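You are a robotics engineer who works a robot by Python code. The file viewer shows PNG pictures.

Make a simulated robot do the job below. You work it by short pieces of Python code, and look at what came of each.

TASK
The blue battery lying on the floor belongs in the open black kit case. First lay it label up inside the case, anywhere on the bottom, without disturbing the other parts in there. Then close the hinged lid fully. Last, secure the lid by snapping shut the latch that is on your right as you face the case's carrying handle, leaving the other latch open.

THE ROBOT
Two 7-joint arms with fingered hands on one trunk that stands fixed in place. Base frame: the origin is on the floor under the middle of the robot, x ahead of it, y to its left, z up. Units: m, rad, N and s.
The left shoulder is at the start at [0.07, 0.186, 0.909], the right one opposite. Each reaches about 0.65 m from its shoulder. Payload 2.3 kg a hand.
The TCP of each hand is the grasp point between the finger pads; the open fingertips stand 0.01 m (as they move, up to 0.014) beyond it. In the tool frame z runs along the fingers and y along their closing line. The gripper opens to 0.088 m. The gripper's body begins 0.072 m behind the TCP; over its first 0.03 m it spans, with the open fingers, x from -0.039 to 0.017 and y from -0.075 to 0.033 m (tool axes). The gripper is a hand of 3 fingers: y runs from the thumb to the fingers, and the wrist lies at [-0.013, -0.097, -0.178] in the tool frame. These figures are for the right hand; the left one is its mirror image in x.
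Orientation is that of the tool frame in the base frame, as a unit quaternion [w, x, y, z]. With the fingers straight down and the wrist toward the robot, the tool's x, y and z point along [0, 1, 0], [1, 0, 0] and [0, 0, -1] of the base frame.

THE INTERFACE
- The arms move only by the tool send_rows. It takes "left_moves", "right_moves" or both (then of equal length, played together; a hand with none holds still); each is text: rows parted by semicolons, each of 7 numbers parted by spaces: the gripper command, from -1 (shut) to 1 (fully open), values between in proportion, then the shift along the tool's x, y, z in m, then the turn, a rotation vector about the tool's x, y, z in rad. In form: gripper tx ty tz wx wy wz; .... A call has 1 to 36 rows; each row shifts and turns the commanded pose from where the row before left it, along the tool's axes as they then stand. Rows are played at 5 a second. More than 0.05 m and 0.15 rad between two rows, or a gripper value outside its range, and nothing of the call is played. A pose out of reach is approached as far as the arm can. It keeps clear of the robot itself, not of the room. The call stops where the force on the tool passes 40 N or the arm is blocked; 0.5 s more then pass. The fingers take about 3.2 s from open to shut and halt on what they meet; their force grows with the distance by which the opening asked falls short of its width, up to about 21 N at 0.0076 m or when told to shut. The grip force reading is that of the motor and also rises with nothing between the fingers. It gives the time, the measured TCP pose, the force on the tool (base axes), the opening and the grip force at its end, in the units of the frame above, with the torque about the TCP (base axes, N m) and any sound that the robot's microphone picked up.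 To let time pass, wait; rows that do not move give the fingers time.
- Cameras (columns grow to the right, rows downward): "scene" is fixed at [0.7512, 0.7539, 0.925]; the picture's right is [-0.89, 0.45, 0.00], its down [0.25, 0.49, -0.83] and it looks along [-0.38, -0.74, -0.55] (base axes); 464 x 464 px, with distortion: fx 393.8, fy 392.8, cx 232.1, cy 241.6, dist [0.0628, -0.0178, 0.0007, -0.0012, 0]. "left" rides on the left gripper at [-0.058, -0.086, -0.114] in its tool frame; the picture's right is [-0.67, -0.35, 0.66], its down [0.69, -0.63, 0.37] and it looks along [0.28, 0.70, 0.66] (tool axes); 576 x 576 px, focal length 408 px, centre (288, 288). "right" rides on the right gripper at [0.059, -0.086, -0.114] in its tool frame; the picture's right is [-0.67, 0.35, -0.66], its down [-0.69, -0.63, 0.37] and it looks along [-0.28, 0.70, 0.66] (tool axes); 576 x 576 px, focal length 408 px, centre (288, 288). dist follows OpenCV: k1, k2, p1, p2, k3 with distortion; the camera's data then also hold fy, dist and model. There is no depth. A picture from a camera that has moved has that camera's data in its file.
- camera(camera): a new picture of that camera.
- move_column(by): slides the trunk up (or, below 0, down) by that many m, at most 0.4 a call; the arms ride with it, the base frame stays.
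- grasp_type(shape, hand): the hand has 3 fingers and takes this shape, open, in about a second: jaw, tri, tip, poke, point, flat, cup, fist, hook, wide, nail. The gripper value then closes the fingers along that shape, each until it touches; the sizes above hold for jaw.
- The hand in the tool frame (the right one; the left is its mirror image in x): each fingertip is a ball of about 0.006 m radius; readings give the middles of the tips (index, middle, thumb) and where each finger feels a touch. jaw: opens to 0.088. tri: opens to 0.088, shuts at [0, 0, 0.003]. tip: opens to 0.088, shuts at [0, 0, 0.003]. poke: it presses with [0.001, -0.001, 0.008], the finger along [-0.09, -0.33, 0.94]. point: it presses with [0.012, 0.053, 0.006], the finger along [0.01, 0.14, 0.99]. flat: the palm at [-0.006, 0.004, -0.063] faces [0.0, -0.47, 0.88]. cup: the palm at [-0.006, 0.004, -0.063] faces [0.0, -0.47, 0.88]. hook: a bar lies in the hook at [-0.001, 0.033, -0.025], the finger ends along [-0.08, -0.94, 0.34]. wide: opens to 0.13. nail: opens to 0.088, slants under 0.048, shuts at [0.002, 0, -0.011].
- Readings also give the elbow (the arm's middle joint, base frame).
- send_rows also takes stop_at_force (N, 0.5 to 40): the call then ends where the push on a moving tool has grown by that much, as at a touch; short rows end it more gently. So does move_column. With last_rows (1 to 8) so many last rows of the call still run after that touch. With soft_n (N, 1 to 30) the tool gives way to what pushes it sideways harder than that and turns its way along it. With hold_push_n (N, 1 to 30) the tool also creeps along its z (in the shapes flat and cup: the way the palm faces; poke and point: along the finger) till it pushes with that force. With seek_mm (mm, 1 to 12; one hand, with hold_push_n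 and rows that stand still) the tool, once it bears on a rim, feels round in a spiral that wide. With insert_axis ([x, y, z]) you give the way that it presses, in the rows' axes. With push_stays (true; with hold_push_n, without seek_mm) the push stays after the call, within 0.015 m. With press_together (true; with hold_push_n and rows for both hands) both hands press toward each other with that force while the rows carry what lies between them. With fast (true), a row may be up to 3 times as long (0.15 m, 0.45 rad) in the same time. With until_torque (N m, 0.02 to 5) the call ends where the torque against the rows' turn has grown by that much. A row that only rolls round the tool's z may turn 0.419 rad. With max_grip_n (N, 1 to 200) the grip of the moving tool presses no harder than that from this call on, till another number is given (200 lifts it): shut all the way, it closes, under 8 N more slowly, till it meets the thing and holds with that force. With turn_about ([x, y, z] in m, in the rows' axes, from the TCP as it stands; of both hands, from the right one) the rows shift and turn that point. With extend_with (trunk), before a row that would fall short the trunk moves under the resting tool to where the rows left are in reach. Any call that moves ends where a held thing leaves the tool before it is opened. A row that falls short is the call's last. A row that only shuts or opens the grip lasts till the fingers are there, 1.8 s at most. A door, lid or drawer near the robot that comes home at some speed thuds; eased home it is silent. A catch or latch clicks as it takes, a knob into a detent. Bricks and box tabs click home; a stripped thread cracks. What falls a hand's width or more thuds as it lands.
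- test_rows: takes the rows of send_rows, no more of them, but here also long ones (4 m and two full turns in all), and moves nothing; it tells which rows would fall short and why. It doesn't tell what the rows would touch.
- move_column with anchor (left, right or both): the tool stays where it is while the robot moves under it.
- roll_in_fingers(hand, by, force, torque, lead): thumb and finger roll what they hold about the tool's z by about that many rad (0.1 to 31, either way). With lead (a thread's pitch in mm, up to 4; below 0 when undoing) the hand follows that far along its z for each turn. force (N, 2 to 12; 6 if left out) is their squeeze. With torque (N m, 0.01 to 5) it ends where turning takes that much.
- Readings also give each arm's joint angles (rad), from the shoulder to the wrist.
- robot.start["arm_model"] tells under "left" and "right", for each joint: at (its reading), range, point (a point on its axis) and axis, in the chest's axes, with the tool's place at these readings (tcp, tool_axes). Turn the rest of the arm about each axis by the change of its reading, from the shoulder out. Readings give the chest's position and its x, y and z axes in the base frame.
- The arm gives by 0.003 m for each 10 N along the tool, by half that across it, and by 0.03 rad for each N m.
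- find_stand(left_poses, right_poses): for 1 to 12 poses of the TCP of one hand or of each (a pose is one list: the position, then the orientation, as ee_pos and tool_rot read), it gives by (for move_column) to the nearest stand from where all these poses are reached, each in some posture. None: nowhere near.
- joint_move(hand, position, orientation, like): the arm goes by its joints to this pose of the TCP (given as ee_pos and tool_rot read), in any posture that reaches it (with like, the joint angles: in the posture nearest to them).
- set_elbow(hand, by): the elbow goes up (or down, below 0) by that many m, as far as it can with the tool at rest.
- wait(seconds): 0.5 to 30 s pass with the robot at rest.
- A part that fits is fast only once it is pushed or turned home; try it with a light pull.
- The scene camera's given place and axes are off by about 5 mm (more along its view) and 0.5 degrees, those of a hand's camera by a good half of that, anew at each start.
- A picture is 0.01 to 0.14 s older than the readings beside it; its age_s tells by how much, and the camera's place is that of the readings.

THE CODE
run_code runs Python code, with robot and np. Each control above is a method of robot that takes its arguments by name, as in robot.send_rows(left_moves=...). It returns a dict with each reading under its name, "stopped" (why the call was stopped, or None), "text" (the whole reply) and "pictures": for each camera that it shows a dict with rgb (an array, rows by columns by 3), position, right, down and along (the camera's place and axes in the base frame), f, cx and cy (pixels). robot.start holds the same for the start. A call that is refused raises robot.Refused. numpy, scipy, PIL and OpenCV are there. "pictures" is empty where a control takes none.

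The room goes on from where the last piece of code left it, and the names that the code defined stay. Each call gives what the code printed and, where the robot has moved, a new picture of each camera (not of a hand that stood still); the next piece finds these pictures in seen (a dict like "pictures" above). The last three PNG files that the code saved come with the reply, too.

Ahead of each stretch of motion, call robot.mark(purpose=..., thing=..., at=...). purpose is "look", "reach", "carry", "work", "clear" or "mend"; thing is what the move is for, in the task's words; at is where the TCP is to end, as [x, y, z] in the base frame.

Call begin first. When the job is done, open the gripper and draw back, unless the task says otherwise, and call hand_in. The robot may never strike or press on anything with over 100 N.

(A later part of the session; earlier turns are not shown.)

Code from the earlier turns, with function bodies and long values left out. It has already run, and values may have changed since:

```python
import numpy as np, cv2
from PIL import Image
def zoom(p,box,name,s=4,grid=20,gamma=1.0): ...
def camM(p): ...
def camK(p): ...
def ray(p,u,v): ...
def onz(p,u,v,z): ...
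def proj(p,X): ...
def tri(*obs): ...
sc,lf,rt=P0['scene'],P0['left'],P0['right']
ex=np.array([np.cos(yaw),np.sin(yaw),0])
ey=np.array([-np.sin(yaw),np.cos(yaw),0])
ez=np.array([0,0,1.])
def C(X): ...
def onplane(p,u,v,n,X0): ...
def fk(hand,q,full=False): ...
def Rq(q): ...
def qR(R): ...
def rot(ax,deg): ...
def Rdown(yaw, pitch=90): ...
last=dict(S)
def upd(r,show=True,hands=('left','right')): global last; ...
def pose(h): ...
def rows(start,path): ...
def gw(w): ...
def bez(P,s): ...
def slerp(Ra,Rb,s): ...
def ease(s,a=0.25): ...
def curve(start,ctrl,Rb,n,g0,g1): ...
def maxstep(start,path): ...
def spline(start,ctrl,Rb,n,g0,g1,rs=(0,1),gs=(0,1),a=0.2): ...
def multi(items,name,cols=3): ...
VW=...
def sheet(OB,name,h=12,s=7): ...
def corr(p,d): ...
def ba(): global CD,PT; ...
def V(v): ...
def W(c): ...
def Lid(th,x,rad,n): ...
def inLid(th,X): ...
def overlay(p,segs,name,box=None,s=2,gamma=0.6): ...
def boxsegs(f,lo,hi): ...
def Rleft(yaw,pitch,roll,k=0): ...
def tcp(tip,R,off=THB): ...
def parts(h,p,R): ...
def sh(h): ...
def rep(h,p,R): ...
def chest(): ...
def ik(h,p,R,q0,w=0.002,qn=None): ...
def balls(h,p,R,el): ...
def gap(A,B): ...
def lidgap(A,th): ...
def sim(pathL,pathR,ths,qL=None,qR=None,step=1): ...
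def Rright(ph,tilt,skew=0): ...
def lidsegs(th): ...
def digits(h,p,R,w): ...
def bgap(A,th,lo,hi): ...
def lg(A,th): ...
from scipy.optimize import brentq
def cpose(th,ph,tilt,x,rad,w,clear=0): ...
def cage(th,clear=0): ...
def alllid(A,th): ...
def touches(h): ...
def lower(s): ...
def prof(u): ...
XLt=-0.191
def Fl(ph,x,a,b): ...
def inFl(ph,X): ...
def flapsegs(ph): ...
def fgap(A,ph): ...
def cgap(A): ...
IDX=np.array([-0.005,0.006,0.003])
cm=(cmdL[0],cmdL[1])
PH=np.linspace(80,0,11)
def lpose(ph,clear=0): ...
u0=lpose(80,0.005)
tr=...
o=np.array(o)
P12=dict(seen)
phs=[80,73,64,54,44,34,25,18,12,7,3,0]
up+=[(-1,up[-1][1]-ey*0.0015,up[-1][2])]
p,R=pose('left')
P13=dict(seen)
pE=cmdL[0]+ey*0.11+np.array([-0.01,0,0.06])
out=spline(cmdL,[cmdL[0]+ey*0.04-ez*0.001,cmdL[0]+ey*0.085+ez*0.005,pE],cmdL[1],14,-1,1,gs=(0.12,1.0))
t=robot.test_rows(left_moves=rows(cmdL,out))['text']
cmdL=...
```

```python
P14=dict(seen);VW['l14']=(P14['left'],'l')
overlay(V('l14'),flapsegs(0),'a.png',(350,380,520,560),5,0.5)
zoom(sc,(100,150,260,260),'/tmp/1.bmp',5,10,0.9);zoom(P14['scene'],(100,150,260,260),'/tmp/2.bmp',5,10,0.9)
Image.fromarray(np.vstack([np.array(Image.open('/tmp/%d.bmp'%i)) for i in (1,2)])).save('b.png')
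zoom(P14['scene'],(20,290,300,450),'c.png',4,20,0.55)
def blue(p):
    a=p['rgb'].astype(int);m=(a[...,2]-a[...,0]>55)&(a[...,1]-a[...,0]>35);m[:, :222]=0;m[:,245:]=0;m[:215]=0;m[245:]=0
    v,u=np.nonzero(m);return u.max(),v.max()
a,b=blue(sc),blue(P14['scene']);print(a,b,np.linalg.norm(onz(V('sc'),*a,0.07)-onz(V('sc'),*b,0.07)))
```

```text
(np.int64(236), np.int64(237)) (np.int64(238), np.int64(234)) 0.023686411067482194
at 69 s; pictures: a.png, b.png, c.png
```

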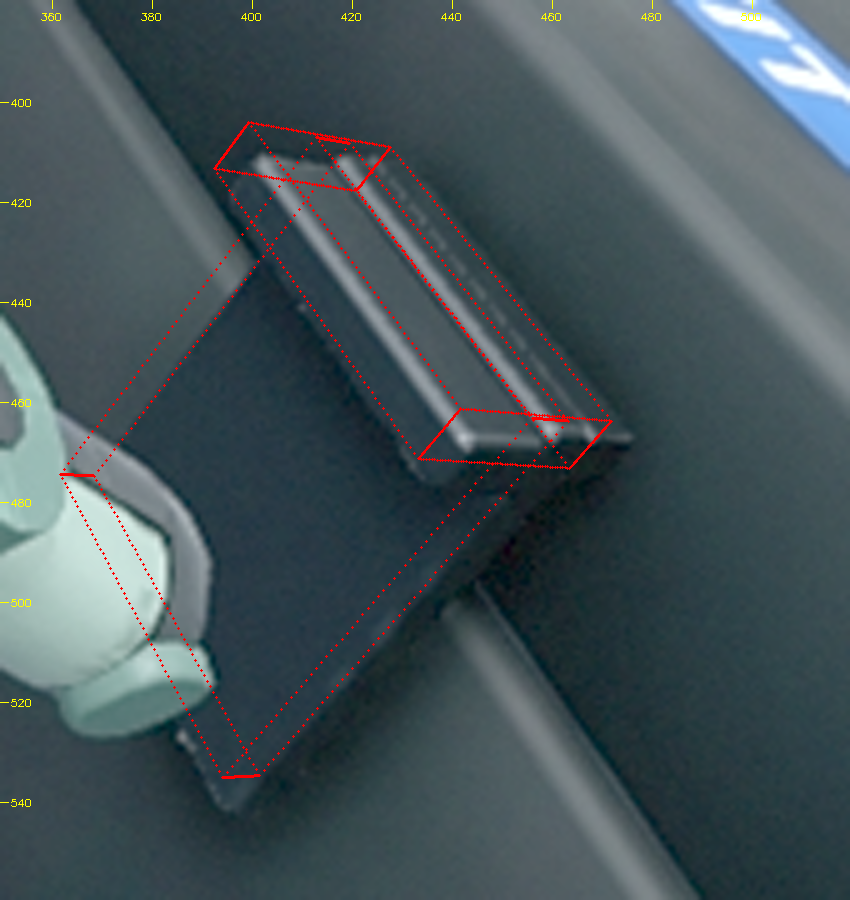

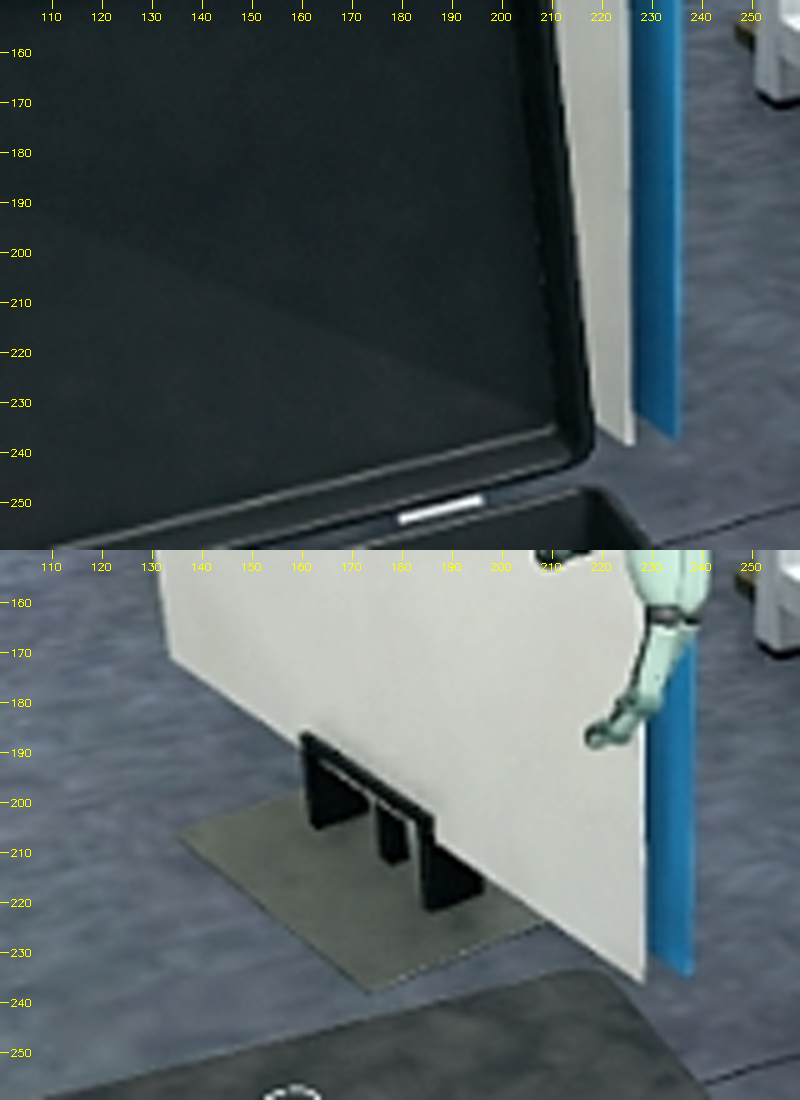

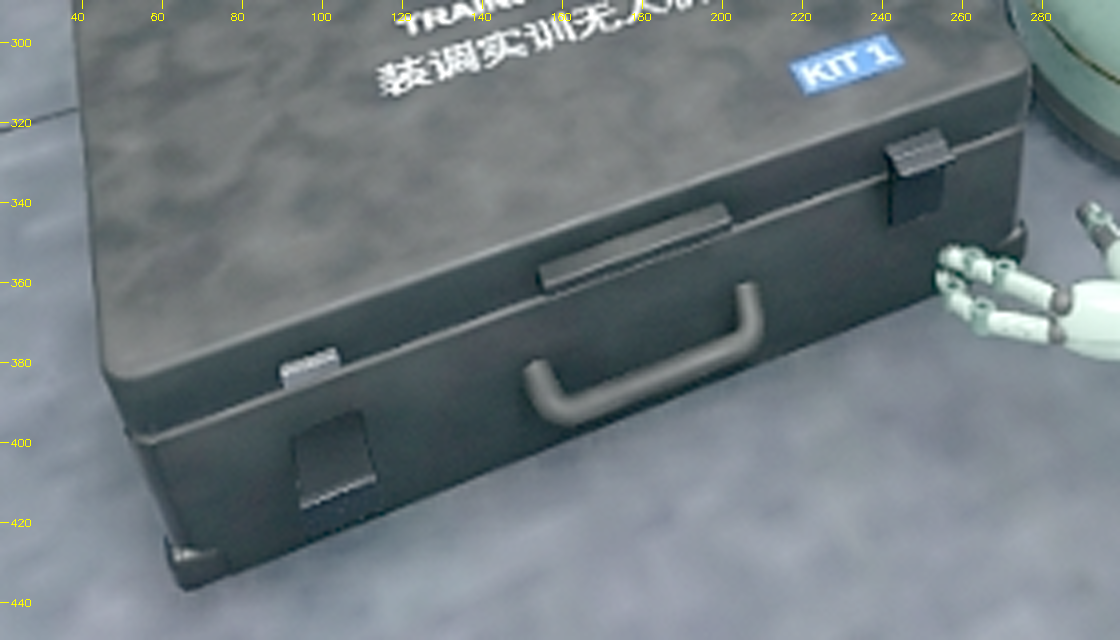

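Request:
hand_in()

```text
Handed in.
```

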